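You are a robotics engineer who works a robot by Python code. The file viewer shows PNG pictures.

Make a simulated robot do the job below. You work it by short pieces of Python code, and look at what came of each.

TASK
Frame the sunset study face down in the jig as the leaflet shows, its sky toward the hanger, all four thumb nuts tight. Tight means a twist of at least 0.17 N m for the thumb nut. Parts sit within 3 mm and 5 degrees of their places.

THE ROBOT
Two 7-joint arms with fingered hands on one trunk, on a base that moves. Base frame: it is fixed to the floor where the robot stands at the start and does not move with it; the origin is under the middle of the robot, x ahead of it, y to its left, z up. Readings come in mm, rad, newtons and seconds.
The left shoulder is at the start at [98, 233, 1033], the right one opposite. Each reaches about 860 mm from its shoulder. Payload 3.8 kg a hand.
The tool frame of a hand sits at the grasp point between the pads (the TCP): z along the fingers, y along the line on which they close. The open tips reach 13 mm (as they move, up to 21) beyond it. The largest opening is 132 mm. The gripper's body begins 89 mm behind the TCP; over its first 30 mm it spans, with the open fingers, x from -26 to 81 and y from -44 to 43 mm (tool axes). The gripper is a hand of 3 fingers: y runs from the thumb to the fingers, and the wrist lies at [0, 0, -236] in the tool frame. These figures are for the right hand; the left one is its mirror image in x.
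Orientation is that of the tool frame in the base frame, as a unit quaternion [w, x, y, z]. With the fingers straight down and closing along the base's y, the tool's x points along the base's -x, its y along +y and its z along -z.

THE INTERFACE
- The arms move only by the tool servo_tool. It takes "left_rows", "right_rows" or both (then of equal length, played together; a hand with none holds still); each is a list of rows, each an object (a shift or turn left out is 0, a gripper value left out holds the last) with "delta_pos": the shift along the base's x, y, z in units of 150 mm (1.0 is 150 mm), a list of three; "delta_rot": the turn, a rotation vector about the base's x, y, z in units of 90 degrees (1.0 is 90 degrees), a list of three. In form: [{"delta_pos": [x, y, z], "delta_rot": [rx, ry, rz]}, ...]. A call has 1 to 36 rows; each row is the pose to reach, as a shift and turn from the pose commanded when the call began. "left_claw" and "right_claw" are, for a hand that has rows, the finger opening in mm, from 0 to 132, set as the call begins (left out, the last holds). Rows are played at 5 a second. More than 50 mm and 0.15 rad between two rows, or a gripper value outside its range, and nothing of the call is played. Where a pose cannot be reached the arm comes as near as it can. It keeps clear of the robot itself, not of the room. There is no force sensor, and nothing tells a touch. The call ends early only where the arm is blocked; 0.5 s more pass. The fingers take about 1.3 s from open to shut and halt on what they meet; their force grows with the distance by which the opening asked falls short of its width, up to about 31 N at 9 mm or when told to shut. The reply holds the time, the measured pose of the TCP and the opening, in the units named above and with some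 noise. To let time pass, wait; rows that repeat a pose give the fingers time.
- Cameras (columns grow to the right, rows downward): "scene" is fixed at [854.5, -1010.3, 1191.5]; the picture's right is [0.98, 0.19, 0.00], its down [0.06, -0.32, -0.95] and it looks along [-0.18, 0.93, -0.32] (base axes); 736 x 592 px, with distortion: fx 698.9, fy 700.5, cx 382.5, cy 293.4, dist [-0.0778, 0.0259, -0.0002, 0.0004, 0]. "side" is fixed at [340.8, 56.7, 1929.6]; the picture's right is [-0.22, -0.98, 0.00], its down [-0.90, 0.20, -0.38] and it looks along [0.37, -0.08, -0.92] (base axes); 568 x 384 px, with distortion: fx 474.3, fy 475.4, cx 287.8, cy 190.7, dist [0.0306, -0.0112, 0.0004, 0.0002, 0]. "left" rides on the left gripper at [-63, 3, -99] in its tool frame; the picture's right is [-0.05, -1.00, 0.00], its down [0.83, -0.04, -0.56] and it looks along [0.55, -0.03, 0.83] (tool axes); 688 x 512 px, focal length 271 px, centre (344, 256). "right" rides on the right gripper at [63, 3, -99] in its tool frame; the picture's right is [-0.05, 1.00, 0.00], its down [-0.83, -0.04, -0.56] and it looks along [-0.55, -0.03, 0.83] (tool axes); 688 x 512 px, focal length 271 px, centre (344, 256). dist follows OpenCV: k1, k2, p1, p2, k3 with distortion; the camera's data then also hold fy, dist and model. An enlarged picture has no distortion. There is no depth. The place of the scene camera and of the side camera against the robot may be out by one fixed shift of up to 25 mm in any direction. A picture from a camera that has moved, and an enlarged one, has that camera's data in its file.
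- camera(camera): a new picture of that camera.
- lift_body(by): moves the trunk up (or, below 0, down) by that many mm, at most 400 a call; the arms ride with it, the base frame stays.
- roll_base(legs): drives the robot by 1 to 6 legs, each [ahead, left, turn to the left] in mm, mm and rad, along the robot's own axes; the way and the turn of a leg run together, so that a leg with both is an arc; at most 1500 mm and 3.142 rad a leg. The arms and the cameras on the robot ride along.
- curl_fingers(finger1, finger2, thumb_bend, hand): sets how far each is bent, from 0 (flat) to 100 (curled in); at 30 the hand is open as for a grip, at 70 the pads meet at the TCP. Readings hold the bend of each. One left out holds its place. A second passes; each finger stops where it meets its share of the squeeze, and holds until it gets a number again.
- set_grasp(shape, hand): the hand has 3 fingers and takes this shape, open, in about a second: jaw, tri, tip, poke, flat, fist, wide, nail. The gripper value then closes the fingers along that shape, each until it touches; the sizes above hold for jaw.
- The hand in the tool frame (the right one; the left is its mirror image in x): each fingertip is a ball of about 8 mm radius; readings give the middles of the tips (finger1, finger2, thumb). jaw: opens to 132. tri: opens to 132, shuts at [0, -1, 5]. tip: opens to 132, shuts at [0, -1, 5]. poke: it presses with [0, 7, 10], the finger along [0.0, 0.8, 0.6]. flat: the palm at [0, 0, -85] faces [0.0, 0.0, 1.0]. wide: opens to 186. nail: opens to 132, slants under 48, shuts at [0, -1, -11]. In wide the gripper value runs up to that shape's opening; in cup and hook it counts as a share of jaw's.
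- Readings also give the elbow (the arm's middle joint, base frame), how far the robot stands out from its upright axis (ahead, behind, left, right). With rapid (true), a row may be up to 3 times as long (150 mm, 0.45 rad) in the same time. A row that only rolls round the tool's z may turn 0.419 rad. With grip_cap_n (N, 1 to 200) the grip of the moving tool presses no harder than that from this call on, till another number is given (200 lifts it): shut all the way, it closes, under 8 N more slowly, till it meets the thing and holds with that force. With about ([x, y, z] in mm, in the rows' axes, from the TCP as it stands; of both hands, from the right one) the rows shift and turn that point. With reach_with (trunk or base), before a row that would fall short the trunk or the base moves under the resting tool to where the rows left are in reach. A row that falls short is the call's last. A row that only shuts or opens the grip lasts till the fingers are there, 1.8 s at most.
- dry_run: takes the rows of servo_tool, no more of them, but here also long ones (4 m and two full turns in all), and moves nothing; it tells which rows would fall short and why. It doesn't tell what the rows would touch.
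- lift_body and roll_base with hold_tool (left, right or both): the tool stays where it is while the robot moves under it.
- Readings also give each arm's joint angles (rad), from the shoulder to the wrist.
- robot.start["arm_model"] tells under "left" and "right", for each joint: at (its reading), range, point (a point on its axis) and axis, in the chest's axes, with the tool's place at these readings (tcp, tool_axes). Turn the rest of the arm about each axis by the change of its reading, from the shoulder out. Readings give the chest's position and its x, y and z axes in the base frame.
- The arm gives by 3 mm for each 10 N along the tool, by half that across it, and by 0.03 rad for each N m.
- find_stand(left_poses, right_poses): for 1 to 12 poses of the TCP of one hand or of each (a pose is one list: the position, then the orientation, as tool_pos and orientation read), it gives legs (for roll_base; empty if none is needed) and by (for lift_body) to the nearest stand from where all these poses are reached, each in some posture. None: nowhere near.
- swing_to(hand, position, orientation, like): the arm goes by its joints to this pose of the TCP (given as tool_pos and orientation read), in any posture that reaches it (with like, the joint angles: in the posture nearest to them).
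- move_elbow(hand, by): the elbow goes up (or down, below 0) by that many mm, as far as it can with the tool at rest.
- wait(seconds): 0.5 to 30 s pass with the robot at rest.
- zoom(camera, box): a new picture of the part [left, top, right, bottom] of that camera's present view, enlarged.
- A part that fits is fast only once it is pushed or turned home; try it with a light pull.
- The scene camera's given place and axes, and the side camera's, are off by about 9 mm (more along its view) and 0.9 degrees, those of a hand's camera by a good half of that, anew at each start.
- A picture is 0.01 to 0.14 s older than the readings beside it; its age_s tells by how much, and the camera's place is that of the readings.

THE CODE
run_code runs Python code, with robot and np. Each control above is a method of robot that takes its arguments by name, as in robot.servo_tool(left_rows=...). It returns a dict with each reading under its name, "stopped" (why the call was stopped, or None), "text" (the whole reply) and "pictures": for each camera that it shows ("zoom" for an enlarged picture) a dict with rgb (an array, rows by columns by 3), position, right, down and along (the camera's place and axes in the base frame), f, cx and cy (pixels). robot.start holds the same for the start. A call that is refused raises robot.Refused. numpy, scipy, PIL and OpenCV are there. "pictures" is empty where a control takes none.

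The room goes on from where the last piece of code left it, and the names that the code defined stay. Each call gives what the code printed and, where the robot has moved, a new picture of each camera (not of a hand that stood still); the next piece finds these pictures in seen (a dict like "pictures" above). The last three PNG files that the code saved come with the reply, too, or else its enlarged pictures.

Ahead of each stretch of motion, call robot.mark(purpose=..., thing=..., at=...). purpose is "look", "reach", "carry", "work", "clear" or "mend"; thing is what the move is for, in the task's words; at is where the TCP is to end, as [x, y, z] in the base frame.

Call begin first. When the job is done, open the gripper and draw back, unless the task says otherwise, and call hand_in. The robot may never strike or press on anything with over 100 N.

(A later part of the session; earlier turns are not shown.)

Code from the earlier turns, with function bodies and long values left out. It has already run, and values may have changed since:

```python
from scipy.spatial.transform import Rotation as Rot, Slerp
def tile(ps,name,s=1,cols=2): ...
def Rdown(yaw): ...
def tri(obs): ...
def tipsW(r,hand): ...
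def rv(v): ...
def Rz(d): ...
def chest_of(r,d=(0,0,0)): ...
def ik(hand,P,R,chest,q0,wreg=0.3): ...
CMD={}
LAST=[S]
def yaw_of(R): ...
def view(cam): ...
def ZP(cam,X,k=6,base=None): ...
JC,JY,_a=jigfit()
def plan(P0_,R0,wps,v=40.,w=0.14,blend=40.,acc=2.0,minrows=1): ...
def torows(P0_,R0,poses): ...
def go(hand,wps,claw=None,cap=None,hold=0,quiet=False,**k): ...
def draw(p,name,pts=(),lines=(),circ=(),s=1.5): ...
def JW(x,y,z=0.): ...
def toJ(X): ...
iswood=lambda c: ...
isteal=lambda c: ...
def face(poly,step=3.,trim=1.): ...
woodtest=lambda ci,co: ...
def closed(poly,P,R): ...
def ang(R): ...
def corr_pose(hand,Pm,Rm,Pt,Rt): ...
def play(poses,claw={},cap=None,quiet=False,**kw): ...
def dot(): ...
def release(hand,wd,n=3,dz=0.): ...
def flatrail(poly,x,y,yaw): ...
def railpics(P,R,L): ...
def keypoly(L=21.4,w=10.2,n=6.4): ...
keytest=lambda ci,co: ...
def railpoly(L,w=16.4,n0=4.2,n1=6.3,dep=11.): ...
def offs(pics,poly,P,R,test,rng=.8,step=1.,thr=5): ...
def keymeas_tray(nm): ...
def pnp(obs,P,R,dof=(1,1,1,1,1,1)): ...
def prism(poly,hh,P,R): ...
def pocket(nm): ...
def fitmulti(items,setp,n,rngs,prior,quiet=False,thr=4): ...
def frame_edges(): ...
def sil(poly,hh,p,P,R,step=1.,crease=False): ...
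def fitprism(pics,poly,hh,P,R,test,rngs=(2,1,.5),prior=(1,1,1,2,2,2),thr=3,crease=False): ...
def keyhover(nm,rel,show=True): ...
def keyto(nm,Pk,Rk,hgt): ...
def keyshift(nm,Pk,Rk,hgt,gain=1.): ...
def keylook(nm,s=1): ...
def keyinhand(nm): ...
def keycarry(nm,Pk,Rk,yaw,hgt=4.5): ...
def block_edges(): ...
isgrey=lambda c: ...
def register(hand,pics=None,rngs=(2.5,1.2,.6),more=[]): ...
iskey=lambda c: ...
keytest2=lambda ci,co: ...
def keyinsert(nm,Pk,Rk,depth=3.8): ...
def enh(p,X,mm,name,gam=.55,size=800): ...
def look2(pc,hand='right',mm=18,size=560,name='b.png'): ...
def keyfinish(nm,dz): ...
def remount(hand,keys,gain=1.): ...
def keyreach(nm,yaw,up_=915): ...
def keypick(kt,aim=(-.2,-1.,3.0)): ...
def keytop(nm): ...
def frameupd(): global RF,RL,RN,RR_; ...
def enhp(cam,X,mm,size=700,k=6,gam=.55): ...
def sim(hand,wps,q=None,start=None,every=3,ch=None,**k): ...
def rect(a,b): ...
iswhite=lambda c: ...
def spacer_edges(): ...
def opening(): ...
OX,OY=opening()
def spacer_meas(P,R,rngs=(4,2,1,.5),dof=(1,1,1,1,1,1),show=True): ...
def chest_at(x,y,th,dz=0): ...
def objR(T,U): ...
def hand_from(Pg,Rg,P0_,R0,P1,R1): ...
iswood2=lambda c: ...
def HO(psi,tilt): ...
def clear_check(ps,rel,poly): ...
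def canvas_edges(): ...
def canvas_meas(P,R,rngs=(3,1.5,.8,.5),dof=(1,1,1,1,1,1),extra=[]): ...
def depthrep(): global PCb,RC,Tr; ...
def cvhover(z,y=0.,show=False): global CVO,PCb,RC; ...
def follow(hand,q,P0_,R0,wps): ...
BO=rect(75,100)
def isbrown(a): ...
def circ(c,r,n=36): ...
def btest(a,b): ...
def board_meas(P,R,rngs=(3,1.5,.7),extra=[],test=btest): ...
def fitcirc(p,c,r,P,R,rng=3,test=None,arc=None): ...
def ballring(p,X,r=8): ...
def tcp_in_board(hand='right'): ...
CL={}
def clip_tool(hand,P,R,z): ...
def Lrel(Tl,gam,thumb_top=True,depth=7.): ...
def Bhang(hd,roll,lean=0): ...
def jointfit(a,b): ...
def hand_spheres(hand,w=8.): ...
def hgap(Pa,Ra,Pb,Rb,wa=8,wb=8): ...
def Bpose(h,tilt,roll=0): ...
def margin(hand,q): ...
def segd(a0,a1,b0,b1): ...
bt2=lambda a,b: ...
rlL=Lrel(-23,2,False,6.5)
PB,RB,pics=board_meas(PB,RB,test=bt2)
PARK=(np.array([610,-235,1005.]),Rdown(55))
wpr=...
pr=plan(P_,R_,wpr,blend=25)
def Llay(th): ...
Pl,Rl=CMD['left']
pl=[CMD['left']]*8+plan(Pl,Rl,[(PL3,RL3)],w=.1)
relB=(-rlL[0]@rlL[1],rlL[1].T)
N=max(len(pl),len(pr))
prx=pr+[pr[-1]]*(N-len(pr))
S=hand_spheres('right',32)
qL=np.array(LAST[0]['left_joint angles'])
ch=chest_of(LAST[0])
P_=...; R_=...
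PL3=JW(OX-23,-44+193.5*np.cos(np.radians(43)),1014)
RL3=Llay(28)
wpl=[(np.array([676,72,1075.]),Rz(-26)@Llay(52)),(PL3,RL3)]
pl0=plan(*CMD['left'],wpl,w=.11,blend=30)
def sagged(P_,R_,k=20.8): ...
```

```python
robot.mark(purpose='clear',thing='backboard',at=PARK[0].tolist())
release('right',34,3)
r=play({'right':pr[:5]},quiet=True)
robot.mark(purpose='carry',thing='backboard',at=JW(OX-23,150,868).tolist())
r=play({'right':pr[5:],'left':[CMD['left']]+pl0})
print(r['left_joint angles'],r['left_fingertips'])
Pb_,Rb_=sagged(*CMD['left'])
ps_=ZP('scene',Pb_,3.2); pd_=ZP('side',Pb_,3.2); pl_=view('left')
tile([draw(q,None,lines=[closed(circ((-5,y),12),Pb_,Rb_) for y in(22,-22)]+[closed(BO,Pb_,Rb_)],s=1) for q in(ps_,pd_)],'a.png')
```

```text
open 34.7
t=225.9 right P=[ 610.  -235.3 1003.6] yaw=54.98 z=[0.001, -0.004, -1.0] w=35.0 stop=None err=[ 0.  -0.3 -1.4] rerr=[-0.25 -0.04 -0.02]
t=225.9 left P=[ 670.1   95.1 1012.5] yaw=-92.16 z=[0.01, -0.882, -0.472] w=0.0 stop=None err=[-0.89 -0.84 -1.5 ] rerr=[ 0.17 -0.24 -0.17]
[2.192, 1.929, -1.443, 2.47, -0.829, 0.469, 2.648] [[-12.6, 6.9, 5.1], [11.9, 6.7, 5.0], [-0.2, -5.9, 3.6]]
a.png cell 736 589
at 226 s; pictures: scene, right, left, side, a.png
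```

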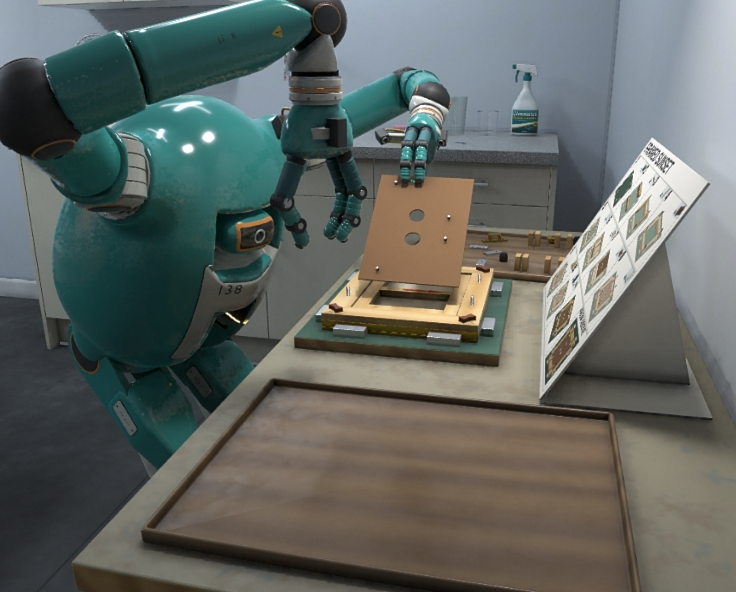

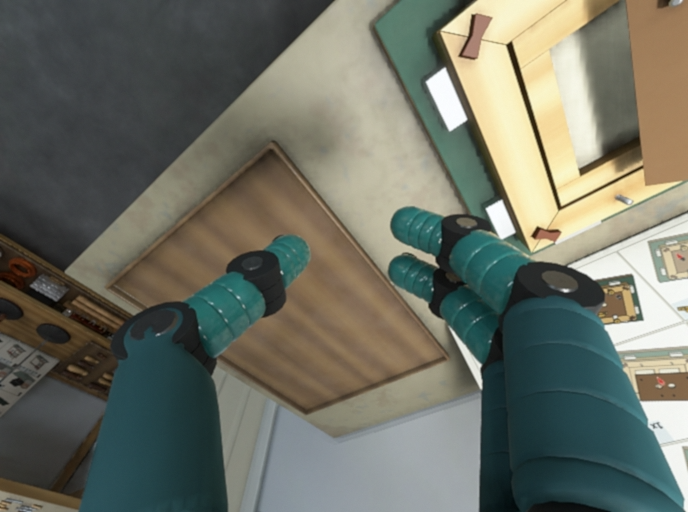

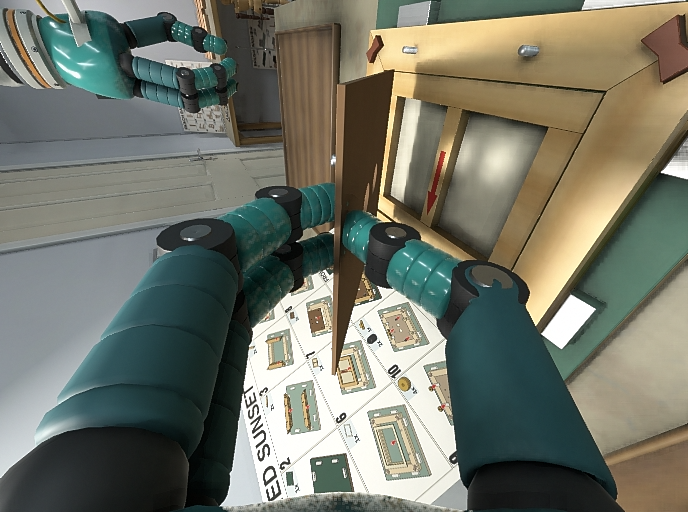

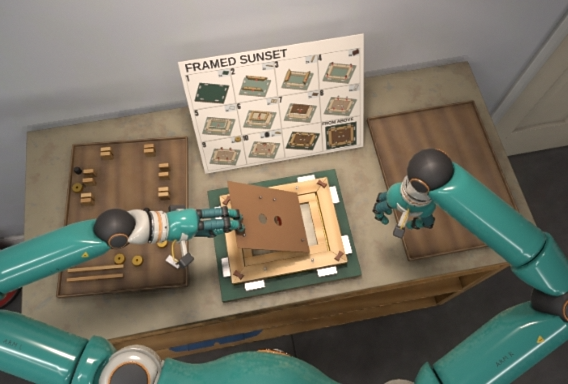

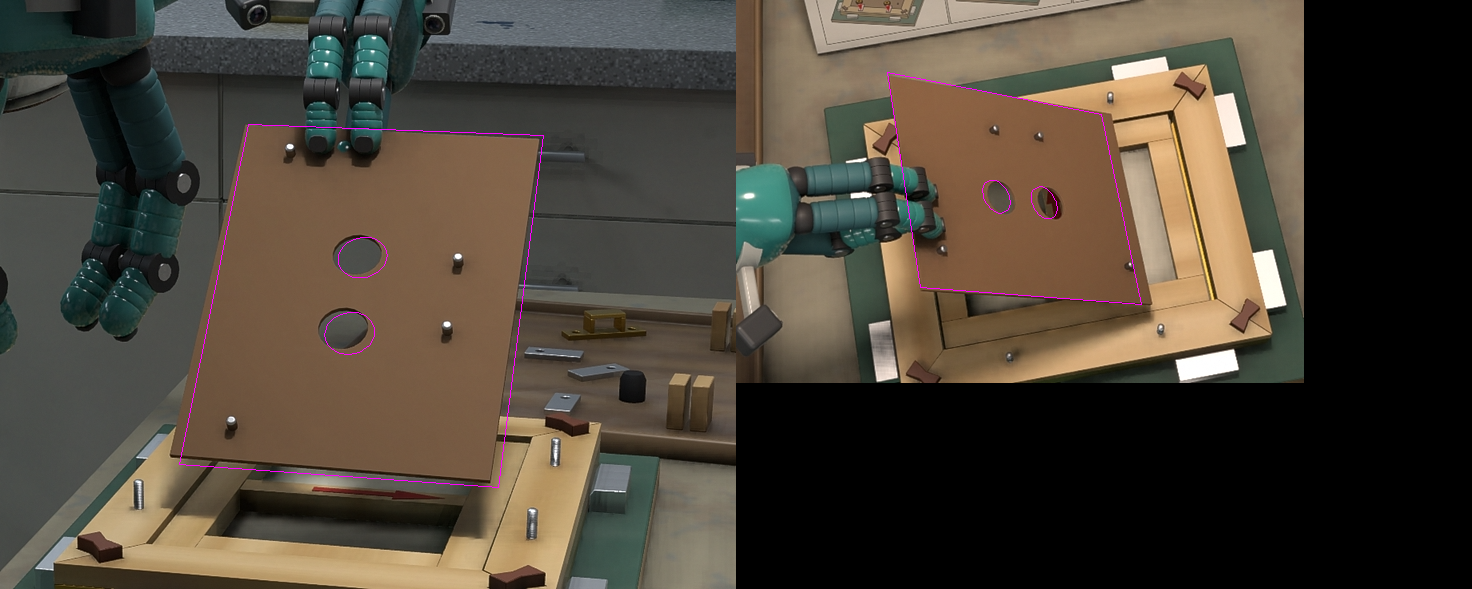

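```python
obs=[(ps_,(246,125),(-75,100,0)),(ps_,(541,137),(75,100,0)),(ps_,(490,480),(75,-100,0)),(ps_,(171,455),(-75,-100,0)),(pd_,(888-736,72),(75,100,0)),(pd_,(1111-736,114),(75,-100,0)),(pd_,(1151-736,303),(-75,-100,0)),(pd_,(923-736,289),(-75,100,0))]
PB,RB=pnp(obs,Pb_,Rb_)
def btest3(a,b): return a[0]>a[1]*1.2 and a[1]>a[2]*1.05 and a[0]<190 and np.abs(a-b).sum()>20 and not isteal(b)
def brep():
    Rj=Rz(-JY)@RB; tilt=np.degrees(np.arctan2(Rj[2,1],Rj[1,1]))
    print('tilt',tilt.round(2),'x-axis',np.degrees(Rj[1:,0]).round(2),'y-axis dx',np.degrees(Rj[0,1]).round(2))
    print((np.array([toJ(x) for x in PB+(BO-[0,0,3])@RB.T])-[OX,OY,0]).round(2))
PB,RB,pics=board_meas(PB,RB,test=btest3); brep(); print(offs(pics,BO,PB,RB,btest3,rng=1.5,step=4))
print('tips',(tipsW(LAST[0],'left')-PB)@RB)
tile([draw(q,None,lines=prism(BO,3,PB,RB),s=1) for q in(pics[0],pics[2],pics[4],pics[6])],'a.png')
```

```text
pnp res [0.68 0.15 0.57 0.07 1.44 0.74 0.53 0.6 ]
fit scene:194/0.07 scene:234/0.07 scene:147/0.45 scene:242/0.38 side:380/0.09 side:428/0.06 side:392/0.04 side:379/0.03 x [-0.59 -0.49 -0.4  -0.21  0.41  0.44]
tilt 40.73 x-axis [ 0.06 -0.71] y-axis dx 0.42
[[  72.14  -49.36  886.82]
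 [  73.6   102.2  1017.32]
 [ -76.39  102.06 1019.17]
 [ -77.85  -49.5   888.68]]
[ 0.06 -0.18  0.03  0.03]
tips [[-34.91  88.1    3.61]
 [-10.43  89.18   3.58]
 [-22.37  87.3   -9.12]]
a.png cell 736 589
at 226 s; pictures: a.png
```

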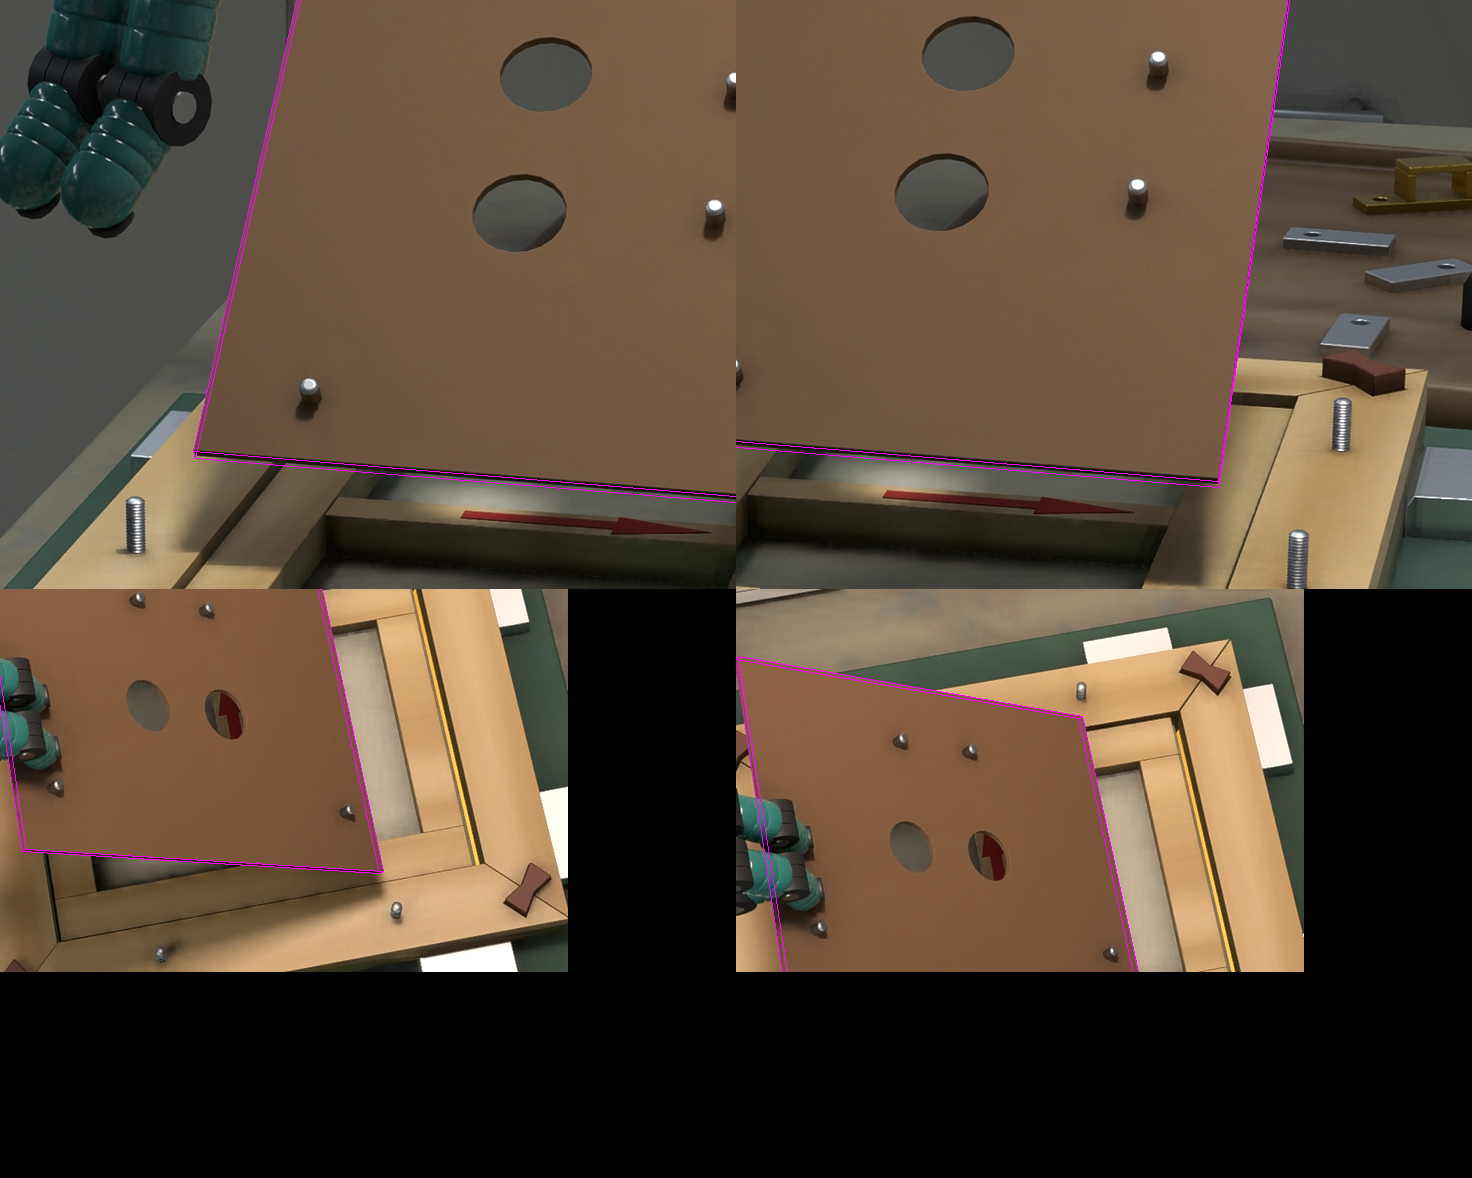

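```python
def bpose(be,ye,ze,dx=0.):
    R_=Rz(JY)@rv(np.radians([be,0,0])); return JW(OX+dx,OY+ye,ze)-R_@[0,-100,-3],R_
Pt,Rt=corr_pose('left',PB,RB,*bpose(35,-37,870))
print(Pt,Rt[:,2]); sim('left',[(Pt,Rt)],v=12,every=9)
r=go('left',[(Pt,Rt)],v=12,w=.05)
print(r['left_joint angles'])
PB,RB,pics=board_meas(*bpose(36,-36,868),test=btest3,rngs=(5,2.5,1.2,.6)); brep(); print(offs(pics,BO,PB,RB,btest3,rng=1.5,step=4))
tile([draw(q,None,lines=prism(BO,3,PB,RB),s=1) for q in(pics[0],pics[2],pics[4],pics[6])],'a.png')
```

```text
[673.09 120.19 980.67] [ 0.01 -0.93 -0.38]
0 [ 2.19  1.94 -1.45  2.47 -0.81  0.46  2.62] 0.0 [ 573.71  590.27 1133.5 ]
5 [ 2.18  2.04 -1.68  2.5  -0.46  0.35  2.06] 0.0 [ 547.27  606.35 1124.63]
t=227.3 left P=[672.4 119.4 979. ] yaw=-93.61 z=[0.018, -0.925, -0.379] w=0.0 stop=None err=[-0.69 -0.79 -1.67] rerr=[ 0.03 -0.18  0.1 ]
[2.138, 2.037, -1.646, 2.506, -0.456, 0.346, 2.047]
fit scene:233/0.14 scene:209/0.09 scene:174/0.50 scene:154/0.44 side:341/0.16 side:403/0.13 side:350/0.11 side:359/0.12 x [ 1.05  1.65 -0.67 -0.76  1.64  1.25]
tilt 35.54 x-axis [ 0.71 -0.93] y-axis dx -0.04
[[ 76.03 -33.87 866.76]
 [ 75.88 128.88 983.01]
 [-74.09 127.01 985.44]
 [-73.94 -35.74 869.19]]
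[ 0.15  0.09 -0.94 -0.23]
a.png cell 736 589
at 227 s; pictures: scene, left, side, a.png
```

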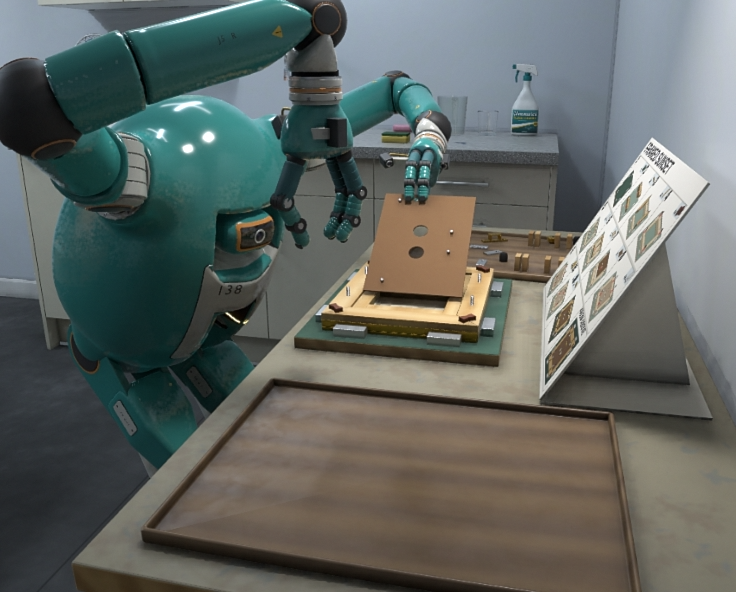

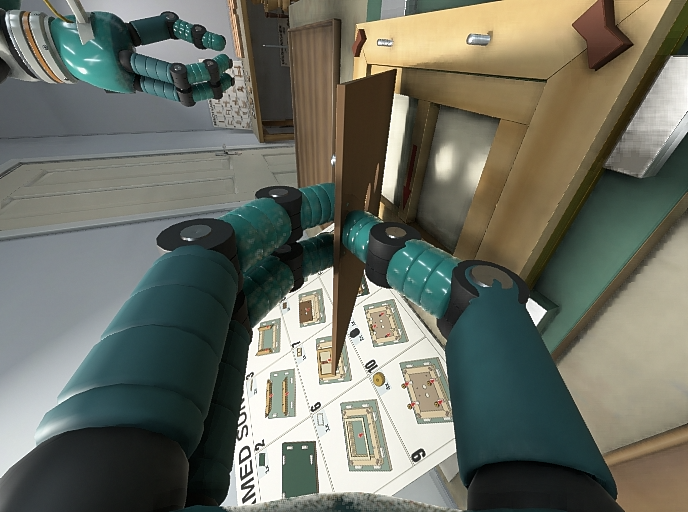

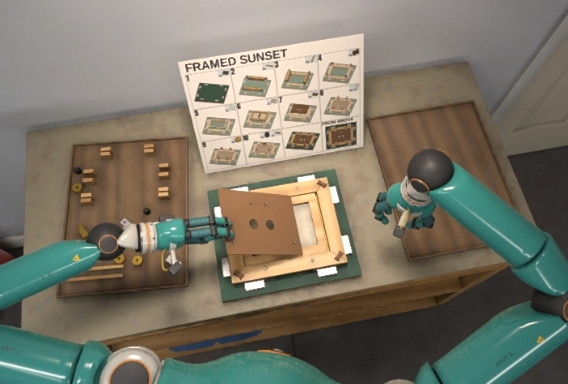

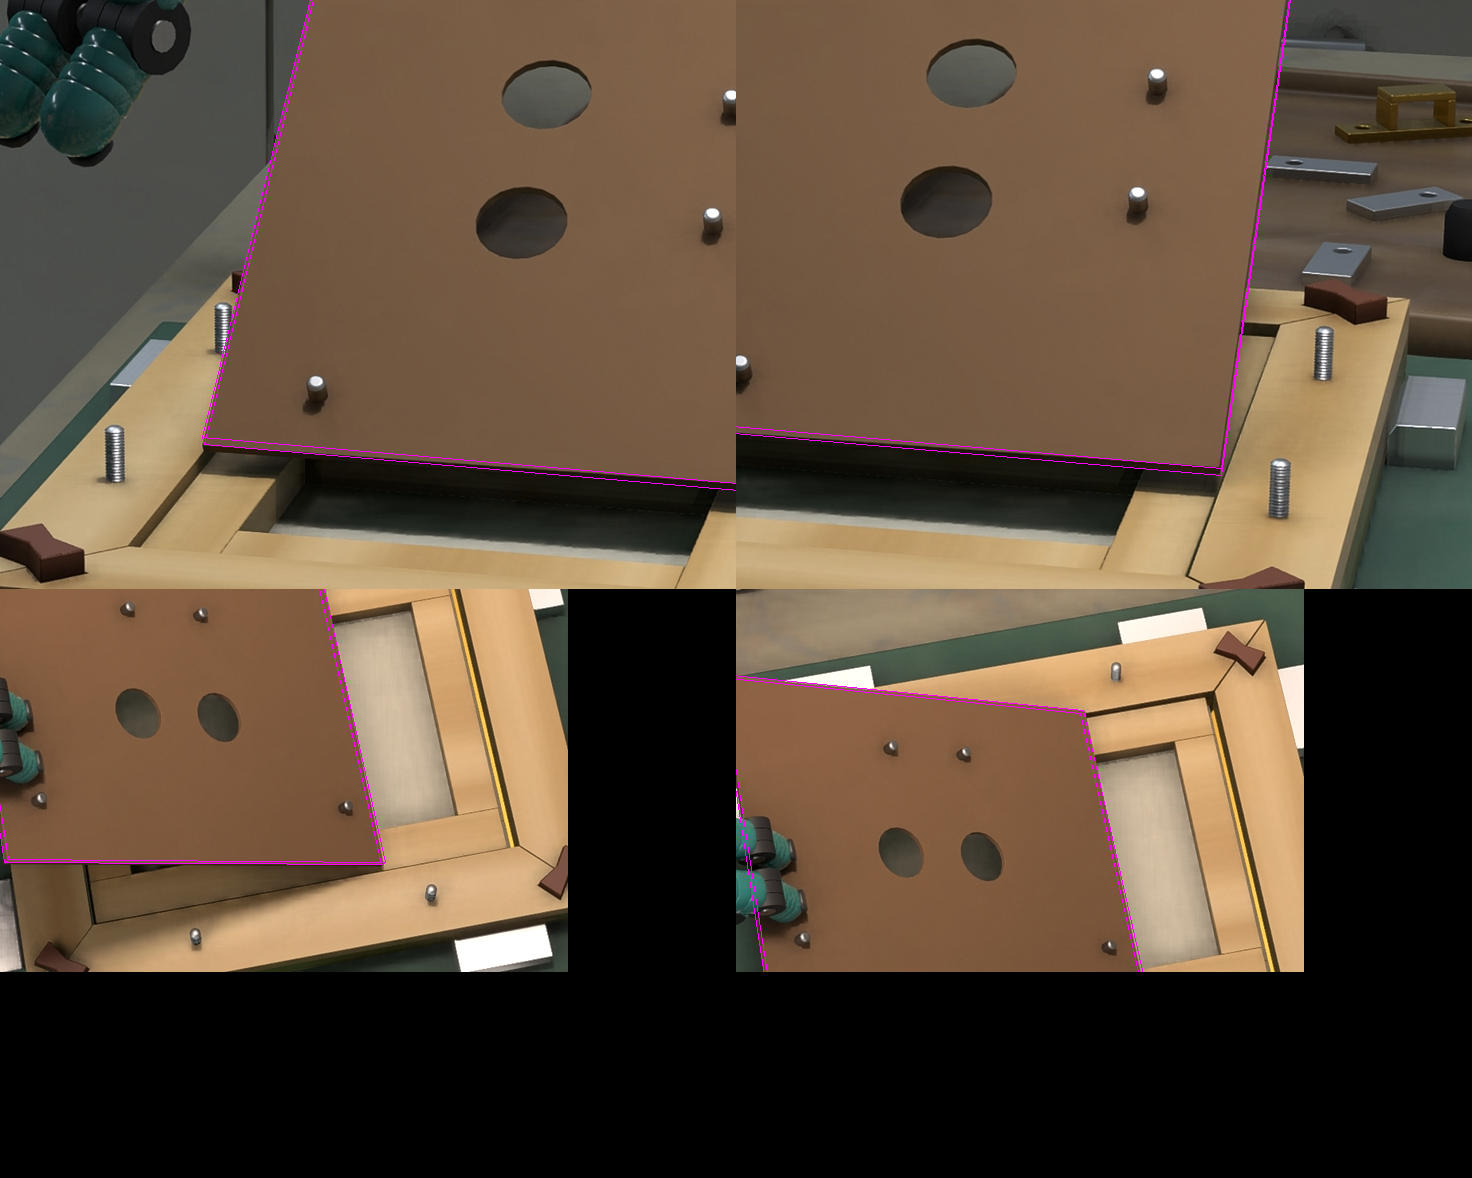

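```python
FB=face(BO,3,1)
def board_meas2(P,R,rngs=(3,1.5,.7),prior=(5,5,5,5,5,5)):
    sc=[ZP('scene',P+R@[sx*40,sy*55,0],6) for sx in(-1,1) for sy in(-1,1)]; sd=[ZP('side',P+R@[sx*35,sy*50,0],5) for sx in(-1,1) for sy in(-1,1)]
    tt=lambda a,b:btest3(a,b) and a.sum()>170
    def setp(x): return P+x[:3],rv(x[3:]/100)@R
    P2,R2=fitmulti(lambda P_,R_:[(p,*FB,tt) for p in sc]+[(p,*sil(BO,3,p,P_,R_,crease=False),btest3) for p in sd],setp,6,rngs,np.array(prior,float),thr=3)
    return P2,R2,sc+sd
PB,RB,pics=board_meas2(PB,RB); brep(); print(offs(pics[:4],BO,PB,RB,btest3,rng=1.2,step=4),offs(pics[4:],BO,PB,RB,btest3,rng=1.2,step=4))
tile([draw(q,None,lines=prism(BO,3,PB,RB),s=1) for q in(enhp('scene',PB+RB@[-75,-100,0],25,600,14,.7),enhp('scene',PB+RB@[75,-100,0],25,600,14,.7),enhp('side',PB+RB@[-75,-100,0],25,600,8,1),enhp('side',PB+RB@[75,-100,0],25,600,8,1))],'a.png')
```

```text
fit scene:92/0.10 scene:67/0.08 scene:79/0.36 scene:69/0.34 side:343/0.14 side:391/0.15 side:352/0.15 side:348/0.11 x [ 0.03 -0.47 -0.45  0.48 -0.13  0.11]
tilt 35.81 x-axis [ 0.78 -0.86] y-axis dx -0.13
[[ 76.23 -33.96 866.02]
 [ 75.77 128.23 983.05]
 [-74.2  126.19 985.29]
 [-73.74 -36.   868.26]]
[0.85 0.23 0.02 0.07] [ 0.04 -0.5  -1.    0.18]
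a.png cell 600 600
at 227 s; pictures: a.png
```

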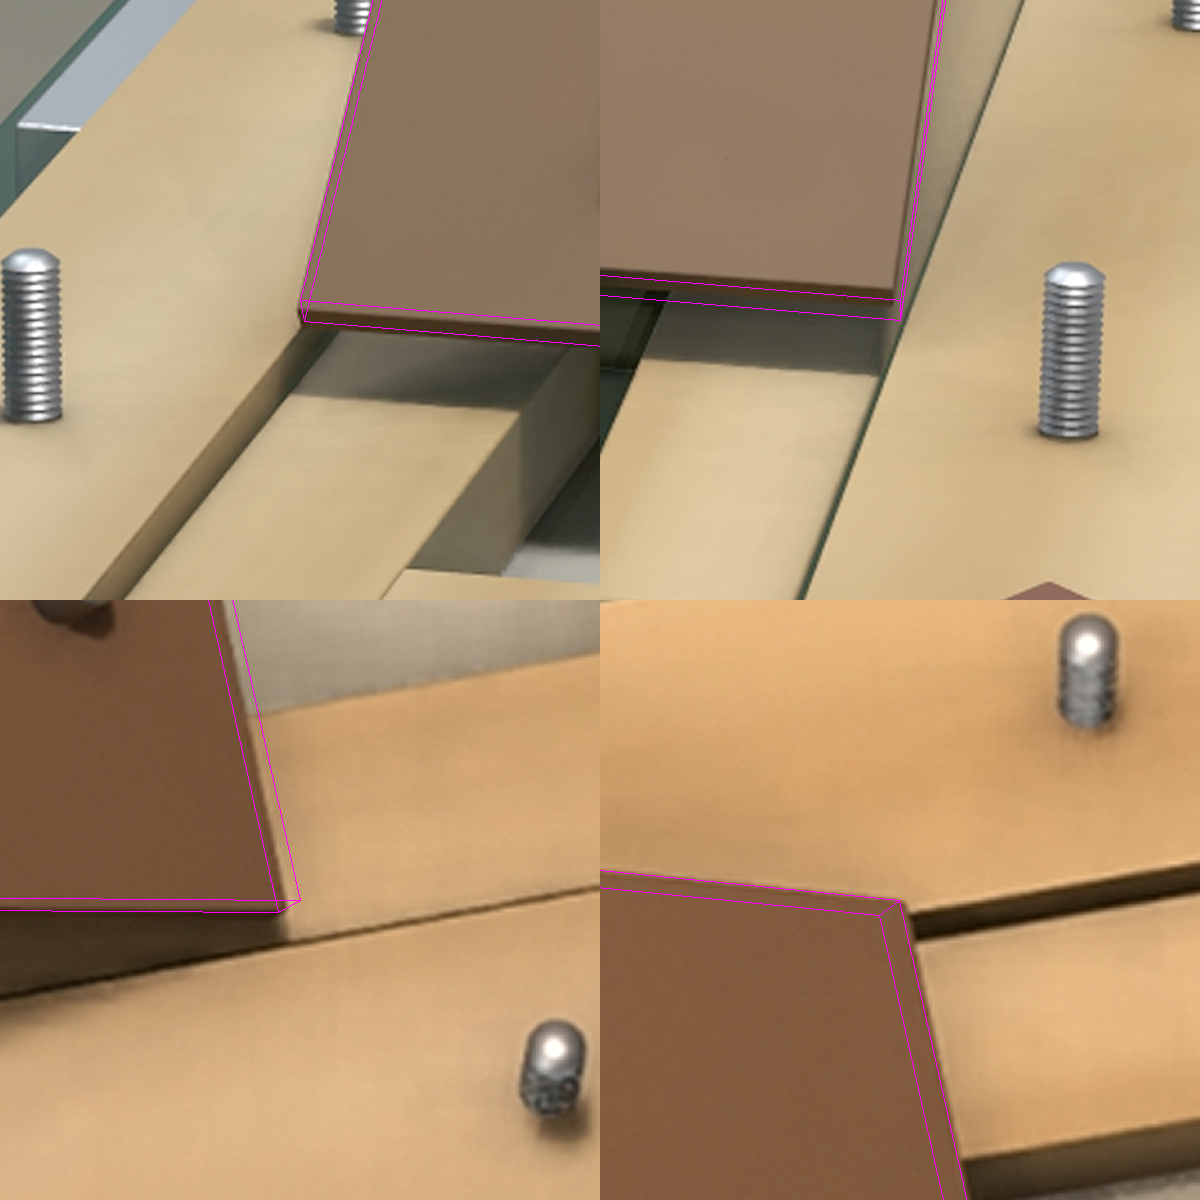

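```python
e1,e2,e3,e4=(enhp('scene',PB+RB@[-75,-100,0],25,600,14,.7),enhp('scene',PB+RB@[75,-100,0],25,600,14,.7),enhp('side',PB+RB@[-75,-100,0],25,600,8,1),enhp('side',PB+RB@[75,-100,0],25,600,8,1))
for a,b in(((e1,(298,312)),(e3,(276,312))),((e2,(293,289)),(e4,(298,311)))):
    X,e=tri([a,b]); print(toJ(X)-[OX,OY,0],e)
e5,e6=enhp('scene',PB+RB@[-75,100,0],25,600,14,.7),enhp('scene',PB+RB@[75,100,0],25,600,14,.7)
e7,e8=enhp('side',PB+RB@[-75,100,0],25,600,8,1),enhp('side',PB+RB@[75,100,0],25,600,8,1)
tile([draw(q,None,lines=[closed(BO,PB,RB)],s=1) for q in(e5,e6,e7,e8)],'a.png')
```

```text
[-74.12 -35.82 869.04] [0.25 0.25]
[ 75.37 -35.26 869.1 ] [0.27 0.27]
a.png cell 600 600
at 227 s; pictures: a.png
```

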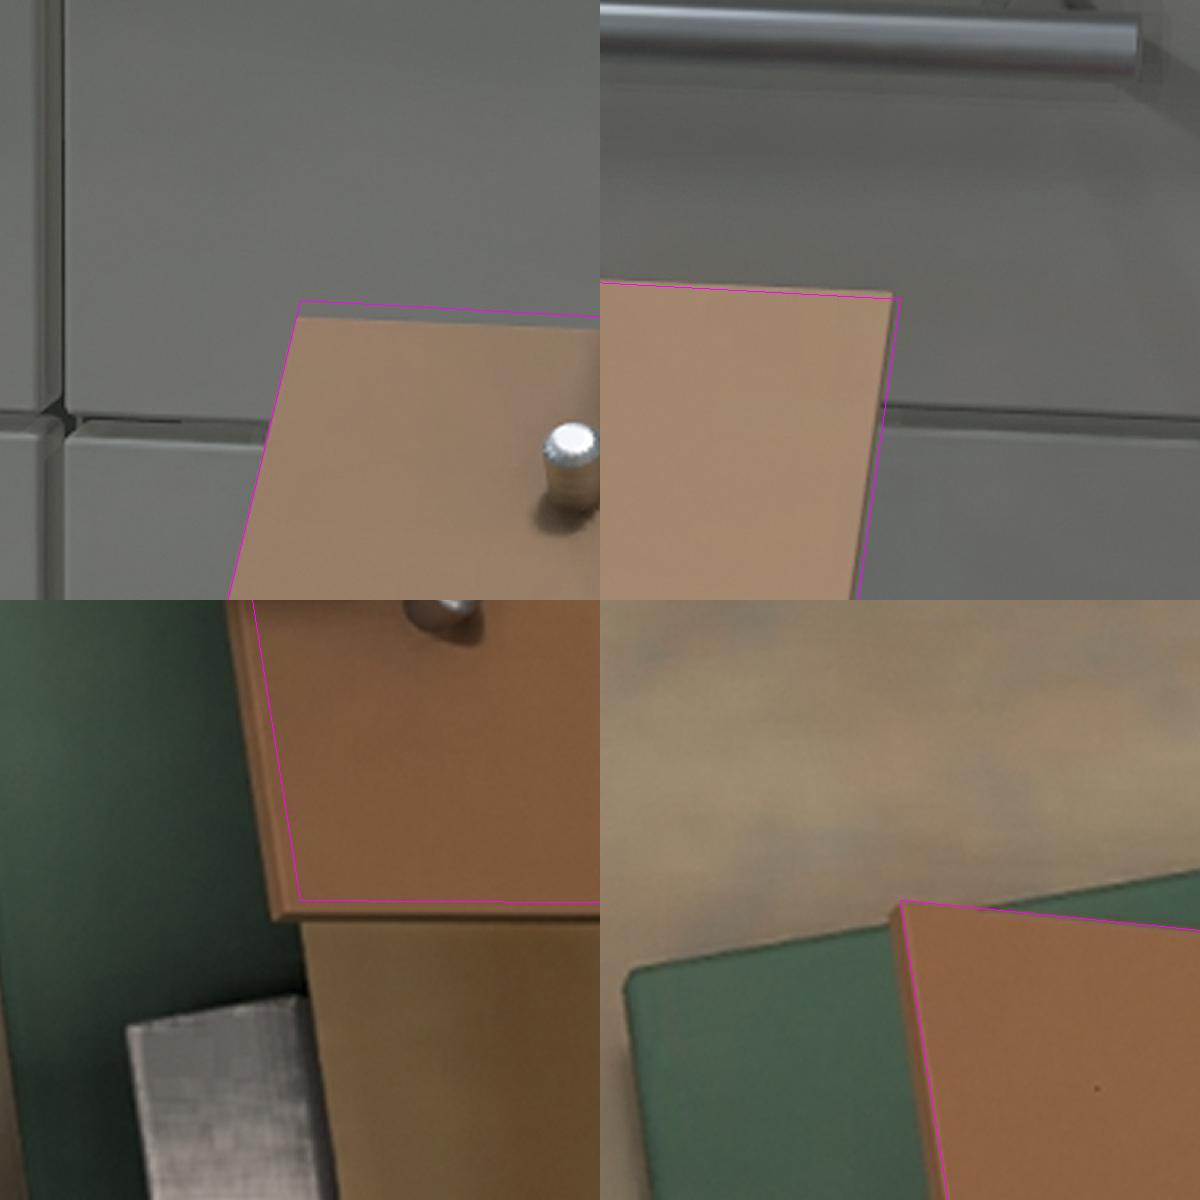

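```python
obs=[(e1,(298,312),(-75,-100,-.6)),(e3,(276,312),(-75,-100,-.6)),(e2,(293,289),(75,-100,-.6)),(e4,(298,311),(75,-100,-.6)),(e5,(297,318),(-75,100,-.6)),(e7,(286,313),(-75,100,-.6)),(e6,(291,293),(75,100,-.6)),(e8,(300,303),(75,100,-.6))]
PB,RB=pnp(obs,PB,RB); brep()
Pl,Rl=CMD['left']; print('tool in board',(Pl-PB)@RB); dot()
```

```text
pnp res [0.06 0.4  0.39 0.5  0.28 0.25 0.17 0.1 ]
tilt 35.89 x-axis [ 0.18 -0.02] y-axis dx -0.13
[[ 75.69 -34.07 866.94]
 [ 75.23 127.97 984.17]
 [-74.77 127.5  984.23]
 [-74.31 -34.54 866.99]]
tool in board [-21.8   93.35  -2.56]
at 227 s; pictures: dot.png
```

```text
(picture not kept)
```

```python
Pl,Rl=CMD['left']; pin_b=((Pl+4.5*Rl[:,2])-PB)@RB; print(pin_b)
def layTCP(be,ye=-37,dx=0.,ze=861.6):
    P_,R_=bpose(be,ye,ze,dx); return P_+R_@pin_b-4.5*Rl[:,2]
wp=[(Pl+Rz(JY)@[-.65,-.8,-1.5],Rl,2.5),(layTCP(35.2,-36,-.15),Rl,4)]+[(layTCP(b),Rl,14) for b in(30,24,18,12,7)]
sim('left',wp,blend=4,every=4)
r=go('left',wp,blend=4)
PB,RB=bpose(7,-37,861.8)
ps_=ZP('scene',PB,3.6); pd_=ZP('side',PB,3.6)
tile([draw(q,None,lines=[closed(BO,PB,RB)],s=1) for q in(ps_,pd_)],'a.png')
```

```text
[-21.63  88.98  -1.5 ]
0 [ 2.14  2.03 -1.65  2.5  -0.45  0.35  2.04] 0.0 [ 547.42  605.94 1125.71]
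4 [ 2.14  2.05 -1.79  2.5  -0.33  0.34  1.8 ] 0.0 [ 542.15  609.41 1121.42]
8 [ 2.18  2.04 -2.05  2.46 -0.12  0.33  1.39] 0.0 [ 543.95  610.42 1114.07]
10 [ 2.2   2.03 -2.12  2.45 -0.04  0.32  1.27] 0.0 [ 548.47  608.75 1112.58]
t=230.0 left P=[673.3 152.2 887.9] yaw=-94.06 z=[0.018, -0.926, -0.376] w=0.0 stop=None err=[-0.41 -0.51  0.08] rerr=[-0.13 -0.34  0.07]
a.png cell 736 589
at 230 s; pictures: scene, left, side, a.png
```

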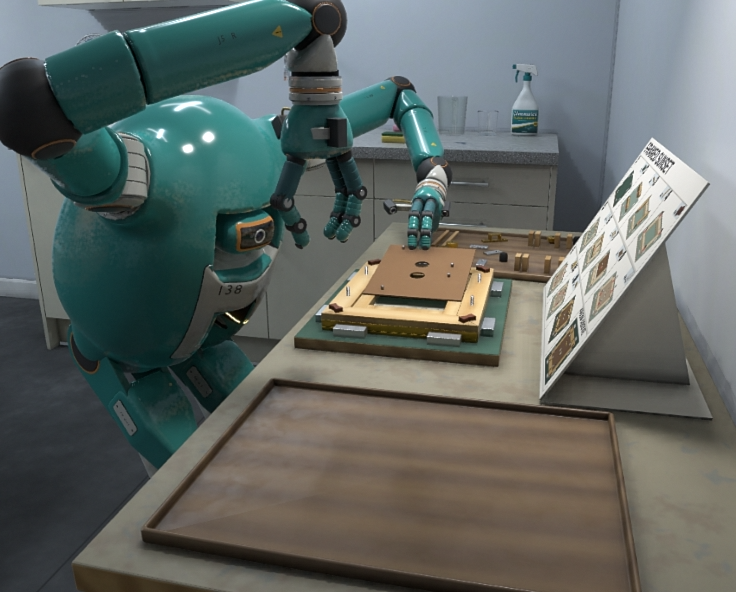

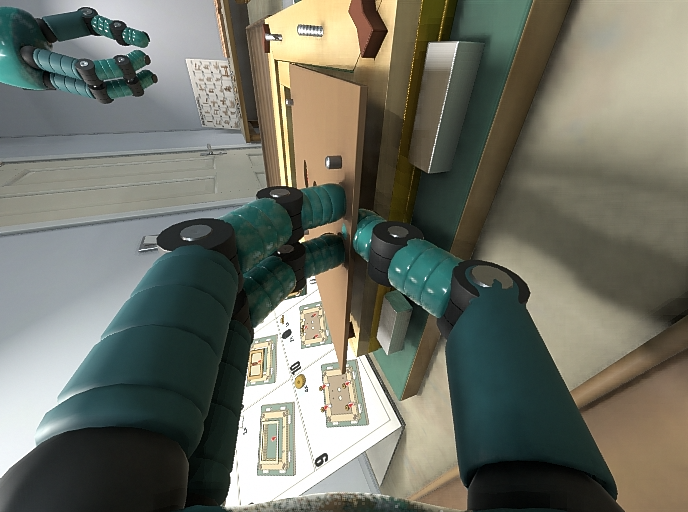

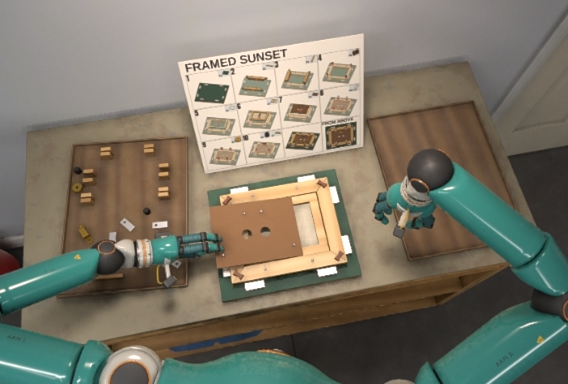

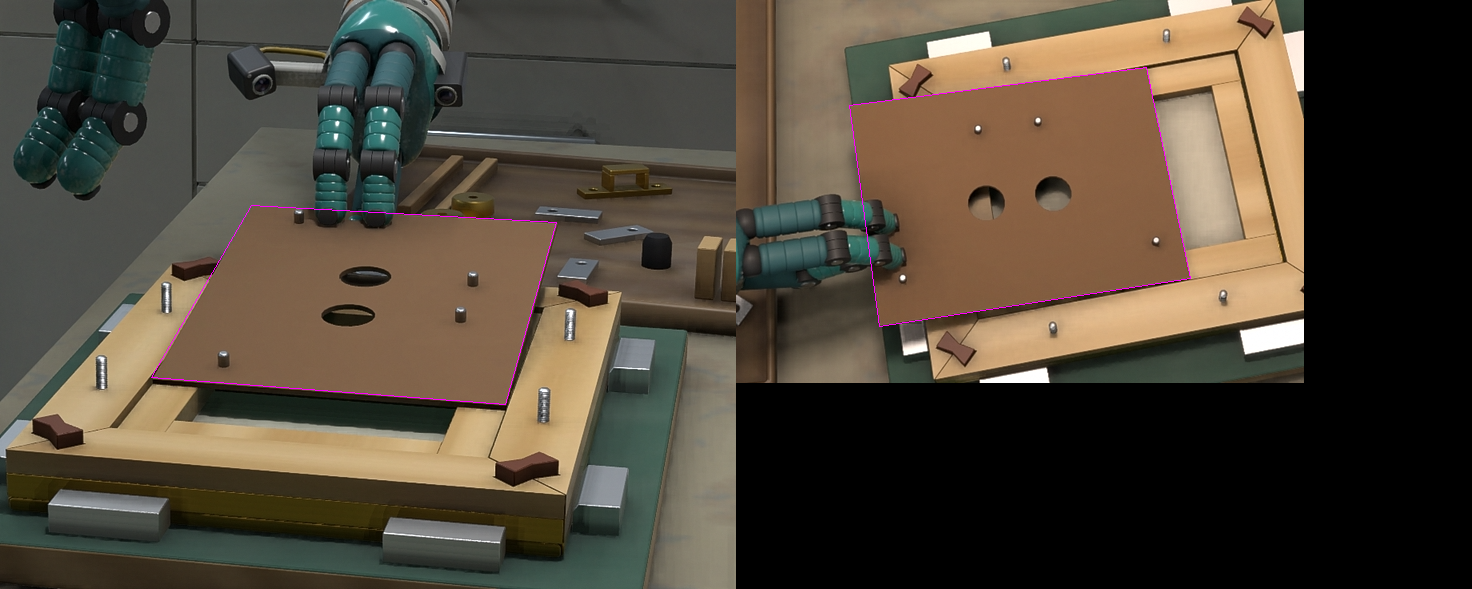

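```python
def board_meas3(P,R,hh=3.,rngs=(2,1,.6),prior=(3,3,1,1,.5,2)):
    sc=[ZP('scene',P+R@[sx*45,sy*70,0],7) for sx in(-1,1) for sy in(-1,1)]; sd=[ZP('side',P+R@[sx*35,sy*55,0],6) for sx in(-1,1) for sy in(-1,1)]
    def setp(x): return P+x[:3],rv(x[3:]/100)@R
    tt=lambda a,b:btest3(a,b) and a.sum()>170
    P2,R2=fitmulti(lambda P_,R_:[(p,*FB,tt) for p in sc]+[(p,*sil(BO,hh,p,P_,R_,crease=False),btest3) for p in sd],setp,6,rngs,np.array(prior,float),thr=3)
    return P2,R2,sc+sd
PB,RB,pics=board_meas3(PB,RB,2.2); brep()
print('tips',(tipsW(LAST[0],'left')-PB)@RB)
tile([draw(q,None,lines=[closed(BO,PB,RB)],s=1) for q in(enhp('scene',PB+RB@[-75,-100,0],25,600,14,.7),enhp('scene',PB+RB@[75,-100,0],25,600,14,.7),enhp('side',PB+RB@[-75,100,0],25,600,8,1),enhp('side',PB+RB@[75,100,0],25,600,8,1))],'a.png')
```

```text
fit scene:107/0.05 scene:89/0.11 scene:109/0.63 scene:88/0.61 side:276/0.07 side:232/0.07 side:279/0.05 side:235/0.12 x [ 0.81 -0.31 -0.2   0.22  1.13  0.04]
tilt 7.11 x-axis [ 0.02 -0.65] y-axis dx 0.06
[[ 75.68 -37.23 860.57]
 [ 75.88 161.23 885.31]
 [-74.11 161.17 887.01]
 [-74.31 -37.3  862.27]]
tips [[-34.28  86.86   4.31]
 [-11.52  87.98   5.04]
 [-22.24  91.75  -9.06]]
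a.png cell 600 600
at 230 s; pictures: a.png
```

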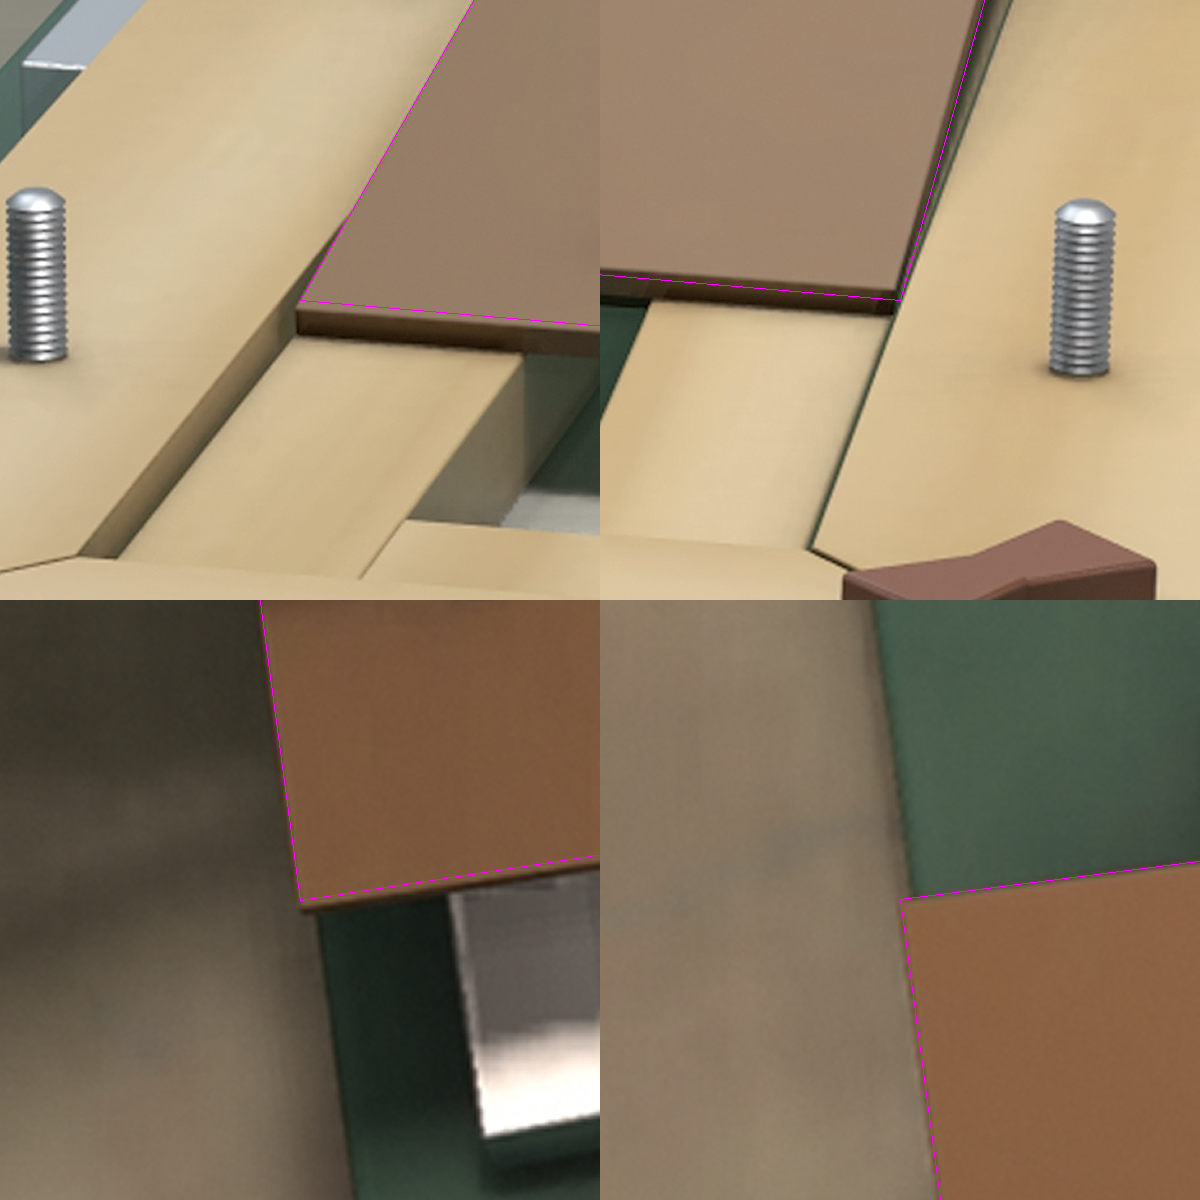

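```python
ST={'NL':JW(-92.75,54.8,880),'NR':JW(-92.75,-55.2,880),'FL':JW(92.06,55.4,880),'FR':JW(92.06,-54.6,880)}
qL0=np.array([2.3,1.5,-1.5,1.9,-1.2,1.6,1.]); qR0=np.array(LAST[0]['right_joint angles']); ch=chest_of(LAST[0])
def tryik(hand,P,R):
    best=None
    for q7 in(-2,0,2):
        q0=(qL0 if hand=='left' else qR0).copy(); q0[6]=q7
        q,e=ik(hand,P,R,ch,q0,wreg=1)
        if best is None or e<best[1]-.05: best=(q,e)
    return best[0].round(2),round(best[1],1)
for k,X in ST.items():
    for hand in('left','right'):
        for yaw in(88.45,-91.55): print(k,hand,yaw,*tryik(hand,X+[0,0,0],Rdown(yaw)))
for k in CL:
    for hand in('left','right'):
        P_,R_=clip_tool(hand,*CL[k],841); print(k,hand,round(yaw_of(R_)),*tryik(hand,P_,R_))
```

```text
NL left 88.45 [ 2.56  0.95 -1.7   2.23 -1.19  1.22  0.43] 0.0
NL left -91.55 [ 2.28  0.95 -1.38  2.22 -1.3   1.46 -2.63] 0.0
NL right 88.45 [ 2.4   0.66 -1.46  1.99  1.88 -1.39 -0.08] 0.0
NL right -91.55 [ 2.58  0.66 -1.66  1.99  2.   -1.21  2.99] 0.0
NR left 88.45 [ 2.63  0.62 -1.76  1.85 -1.07  1.17  0.34] 0.0
NR left -91.55 [ 2.32  0.62 -1.4   1.85 -1.31  1.48 -2.67] 0.0
NR right 88.45 [ 2.28  1.   -1.43  2.14  1.84 -1.45 -0.26] 0.0
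NR right -91.55 [ 2.39  1.   -1.55  2.14  1.89 -1.37  2.86] 0.0
FL left 88.45 [ 2.38  1.   -1.69  1.67 -1.22  1.39 -0.15] 0.0
FL left -91.55 [ 2.51  0.98 -1.89  1.67 -1.11  1.27  2.94] 0.0
FL right 88.45 [ 2.33  0.39 -1.47  1.13  1.84 -1.54 -0.66] 0.0
FL right -91.55 [ 2.39  0.4  -1.58  1.13  1.94 -1.47  2.46] 0.0
FR left 88.45 [ 2.4   0.66 -1.7   1.3  -1.15  1.41 -0.18] 0.0
FR left -91.55 [ 2.52  0.63 -1.92  1.3  -0.97  1.29  2.89] 0.0
FR right 88.45 [ 2.26  0.66 -1.46  1.3   1.81 -1.55 -0.76] 0.0
FR right -91.55 [ 2.32  0.67 -1.57  1.3   1.89 -1.48  2.36] 0.0
c1 left -45 [ 2.16  1.75 -1.57  2.46 -1.39  1.38 -2.44] 0.0
c1 right 135 [ 2.41 -0.07 -1.43  1.05  1.83 -1.47 -1.08] 0.0
c2 left 173 [ 2.2   1.7  -1.69  2.1  -1.37  1.37  1.05] 0.0
c2 right -7 [ 2.45 -0.4  -1.56  0.21  1.97 -1.49  0.89] 21.0
c3 left 128 [ 2.13  1.87 -1.67  2.03 -1.37  1.39  0.02] 0.0
c3 right -52 [ 2.48 -0.4  -1.58  0.33 -1.14  1.29 -1.36] 63.5
c4 left -96 [ 2.1   2.03 -1.66  2.12 -1.38  1.39  2.33] 0.0
c4 right 84 [ 2.52 -0.4  -1.57  0.45  2.02 -1.23 -0.47] 69.4
at 230 s; pictures: none, as the robot has not moved
```

```python
r=go('left',[(layTCP(1.5,-37,-.3),Rl)],v=6)
robot.mark(purpose='clear',thing='backboard',at=(CMD['left'][0]-Rl[:,2]*40).tolist())
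r=release('left',17,3); print(r['left_fingertips'])
P_,R_=CMD['left']
Ph,Rh=clip_tool('left',*CL['c4'],878)
wp=[(P_-R_[:,2]*24,R_,10),(P_-R_[:,2]*50+[8,0,25],Slerp([0,1],Rot.from_matrix([R_,Rh]))(0.15).as_matrix()),(np.array([735,330,935.]),Slerp([0,1],Rot.from_matrix([R_,Rh]))(0.8).as_matrix()),(Ph,Rh,25)]
pl=plan(P_,R_,wp,blend=20); sim('left',wp,blend=20)
S=hand_spheres('left',17)
for p_,r_ in pl:
    a=p_+S[:,:3]@r_.T; i=(a[:,2]-S[:,3]).argmin(); print((a[i]-[0,0,S[i,3]]).round().tolist(),end=' ')
```

```text
t=231.6 left P=[672.9 154.  868.2] yaw=-94.16 z=[0.015, -0.927, -0.375] w=0.0 stop=None err=[-0.55 -0.21 -1.55] rerr=[-0.22 -0.31 -0.09]
open 16.7
[[-11.4, 16.5, 5.9], [11.1, 16.0, 5.2], [0.1, -17.5, 3.6]]
0 [ 2.16  2.   -2.16  2.43  0.1   0.32  1.07] 0.0 [ 555.39  605.63 1112.35]
3 [ 1.96  2.16 -1.74  2.44 -0.37  0.5   1.69] 0.1 [ 506.8   620.23 1128.37]
6 [ 1.88  2.19 -1.33  2.3  -0.78  0.95  2.22] 0.0 [ 499.57  617.1  1144.57]
9 [ 1.87  2.08 -1.16  2.16 -1.02  1.39  2.39] 0.0 [ 531.66  606.85 1143.36]
12 [ 1.8   2.06 -1.21  2.11 -1.21  1.45  2.32] 0.0 [ 539.51  604.3  1141.29]
14 [ 1.77  2.05 -1.23  2.1  -1.27  1.45  2.3 ] 0.0 [ 542.38  603.46 1140.11]
[674.0, 214.0, 831.0] [674.0, 220.0, 834.0] [674.0, 232.0, 841.0] [680.0, 254.0, 871.0] [687.0, 221.0, 892.0] [697.0, 245.0, 896.0] [706.0, 269.0, 901.0] [716.0, 293.0, 907.0] [725.0, 317.0, 912.0] [735.0, 341.0, 915.0] [744.0, 364.0, 904.0] [750.0, 382.0, 891.0] [742.0, 372.0, 878.0] [748.0, 386.0, 867.0] [773.0, 388.0, 863.0]
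at 233 s; pictures: scene, left, side
```

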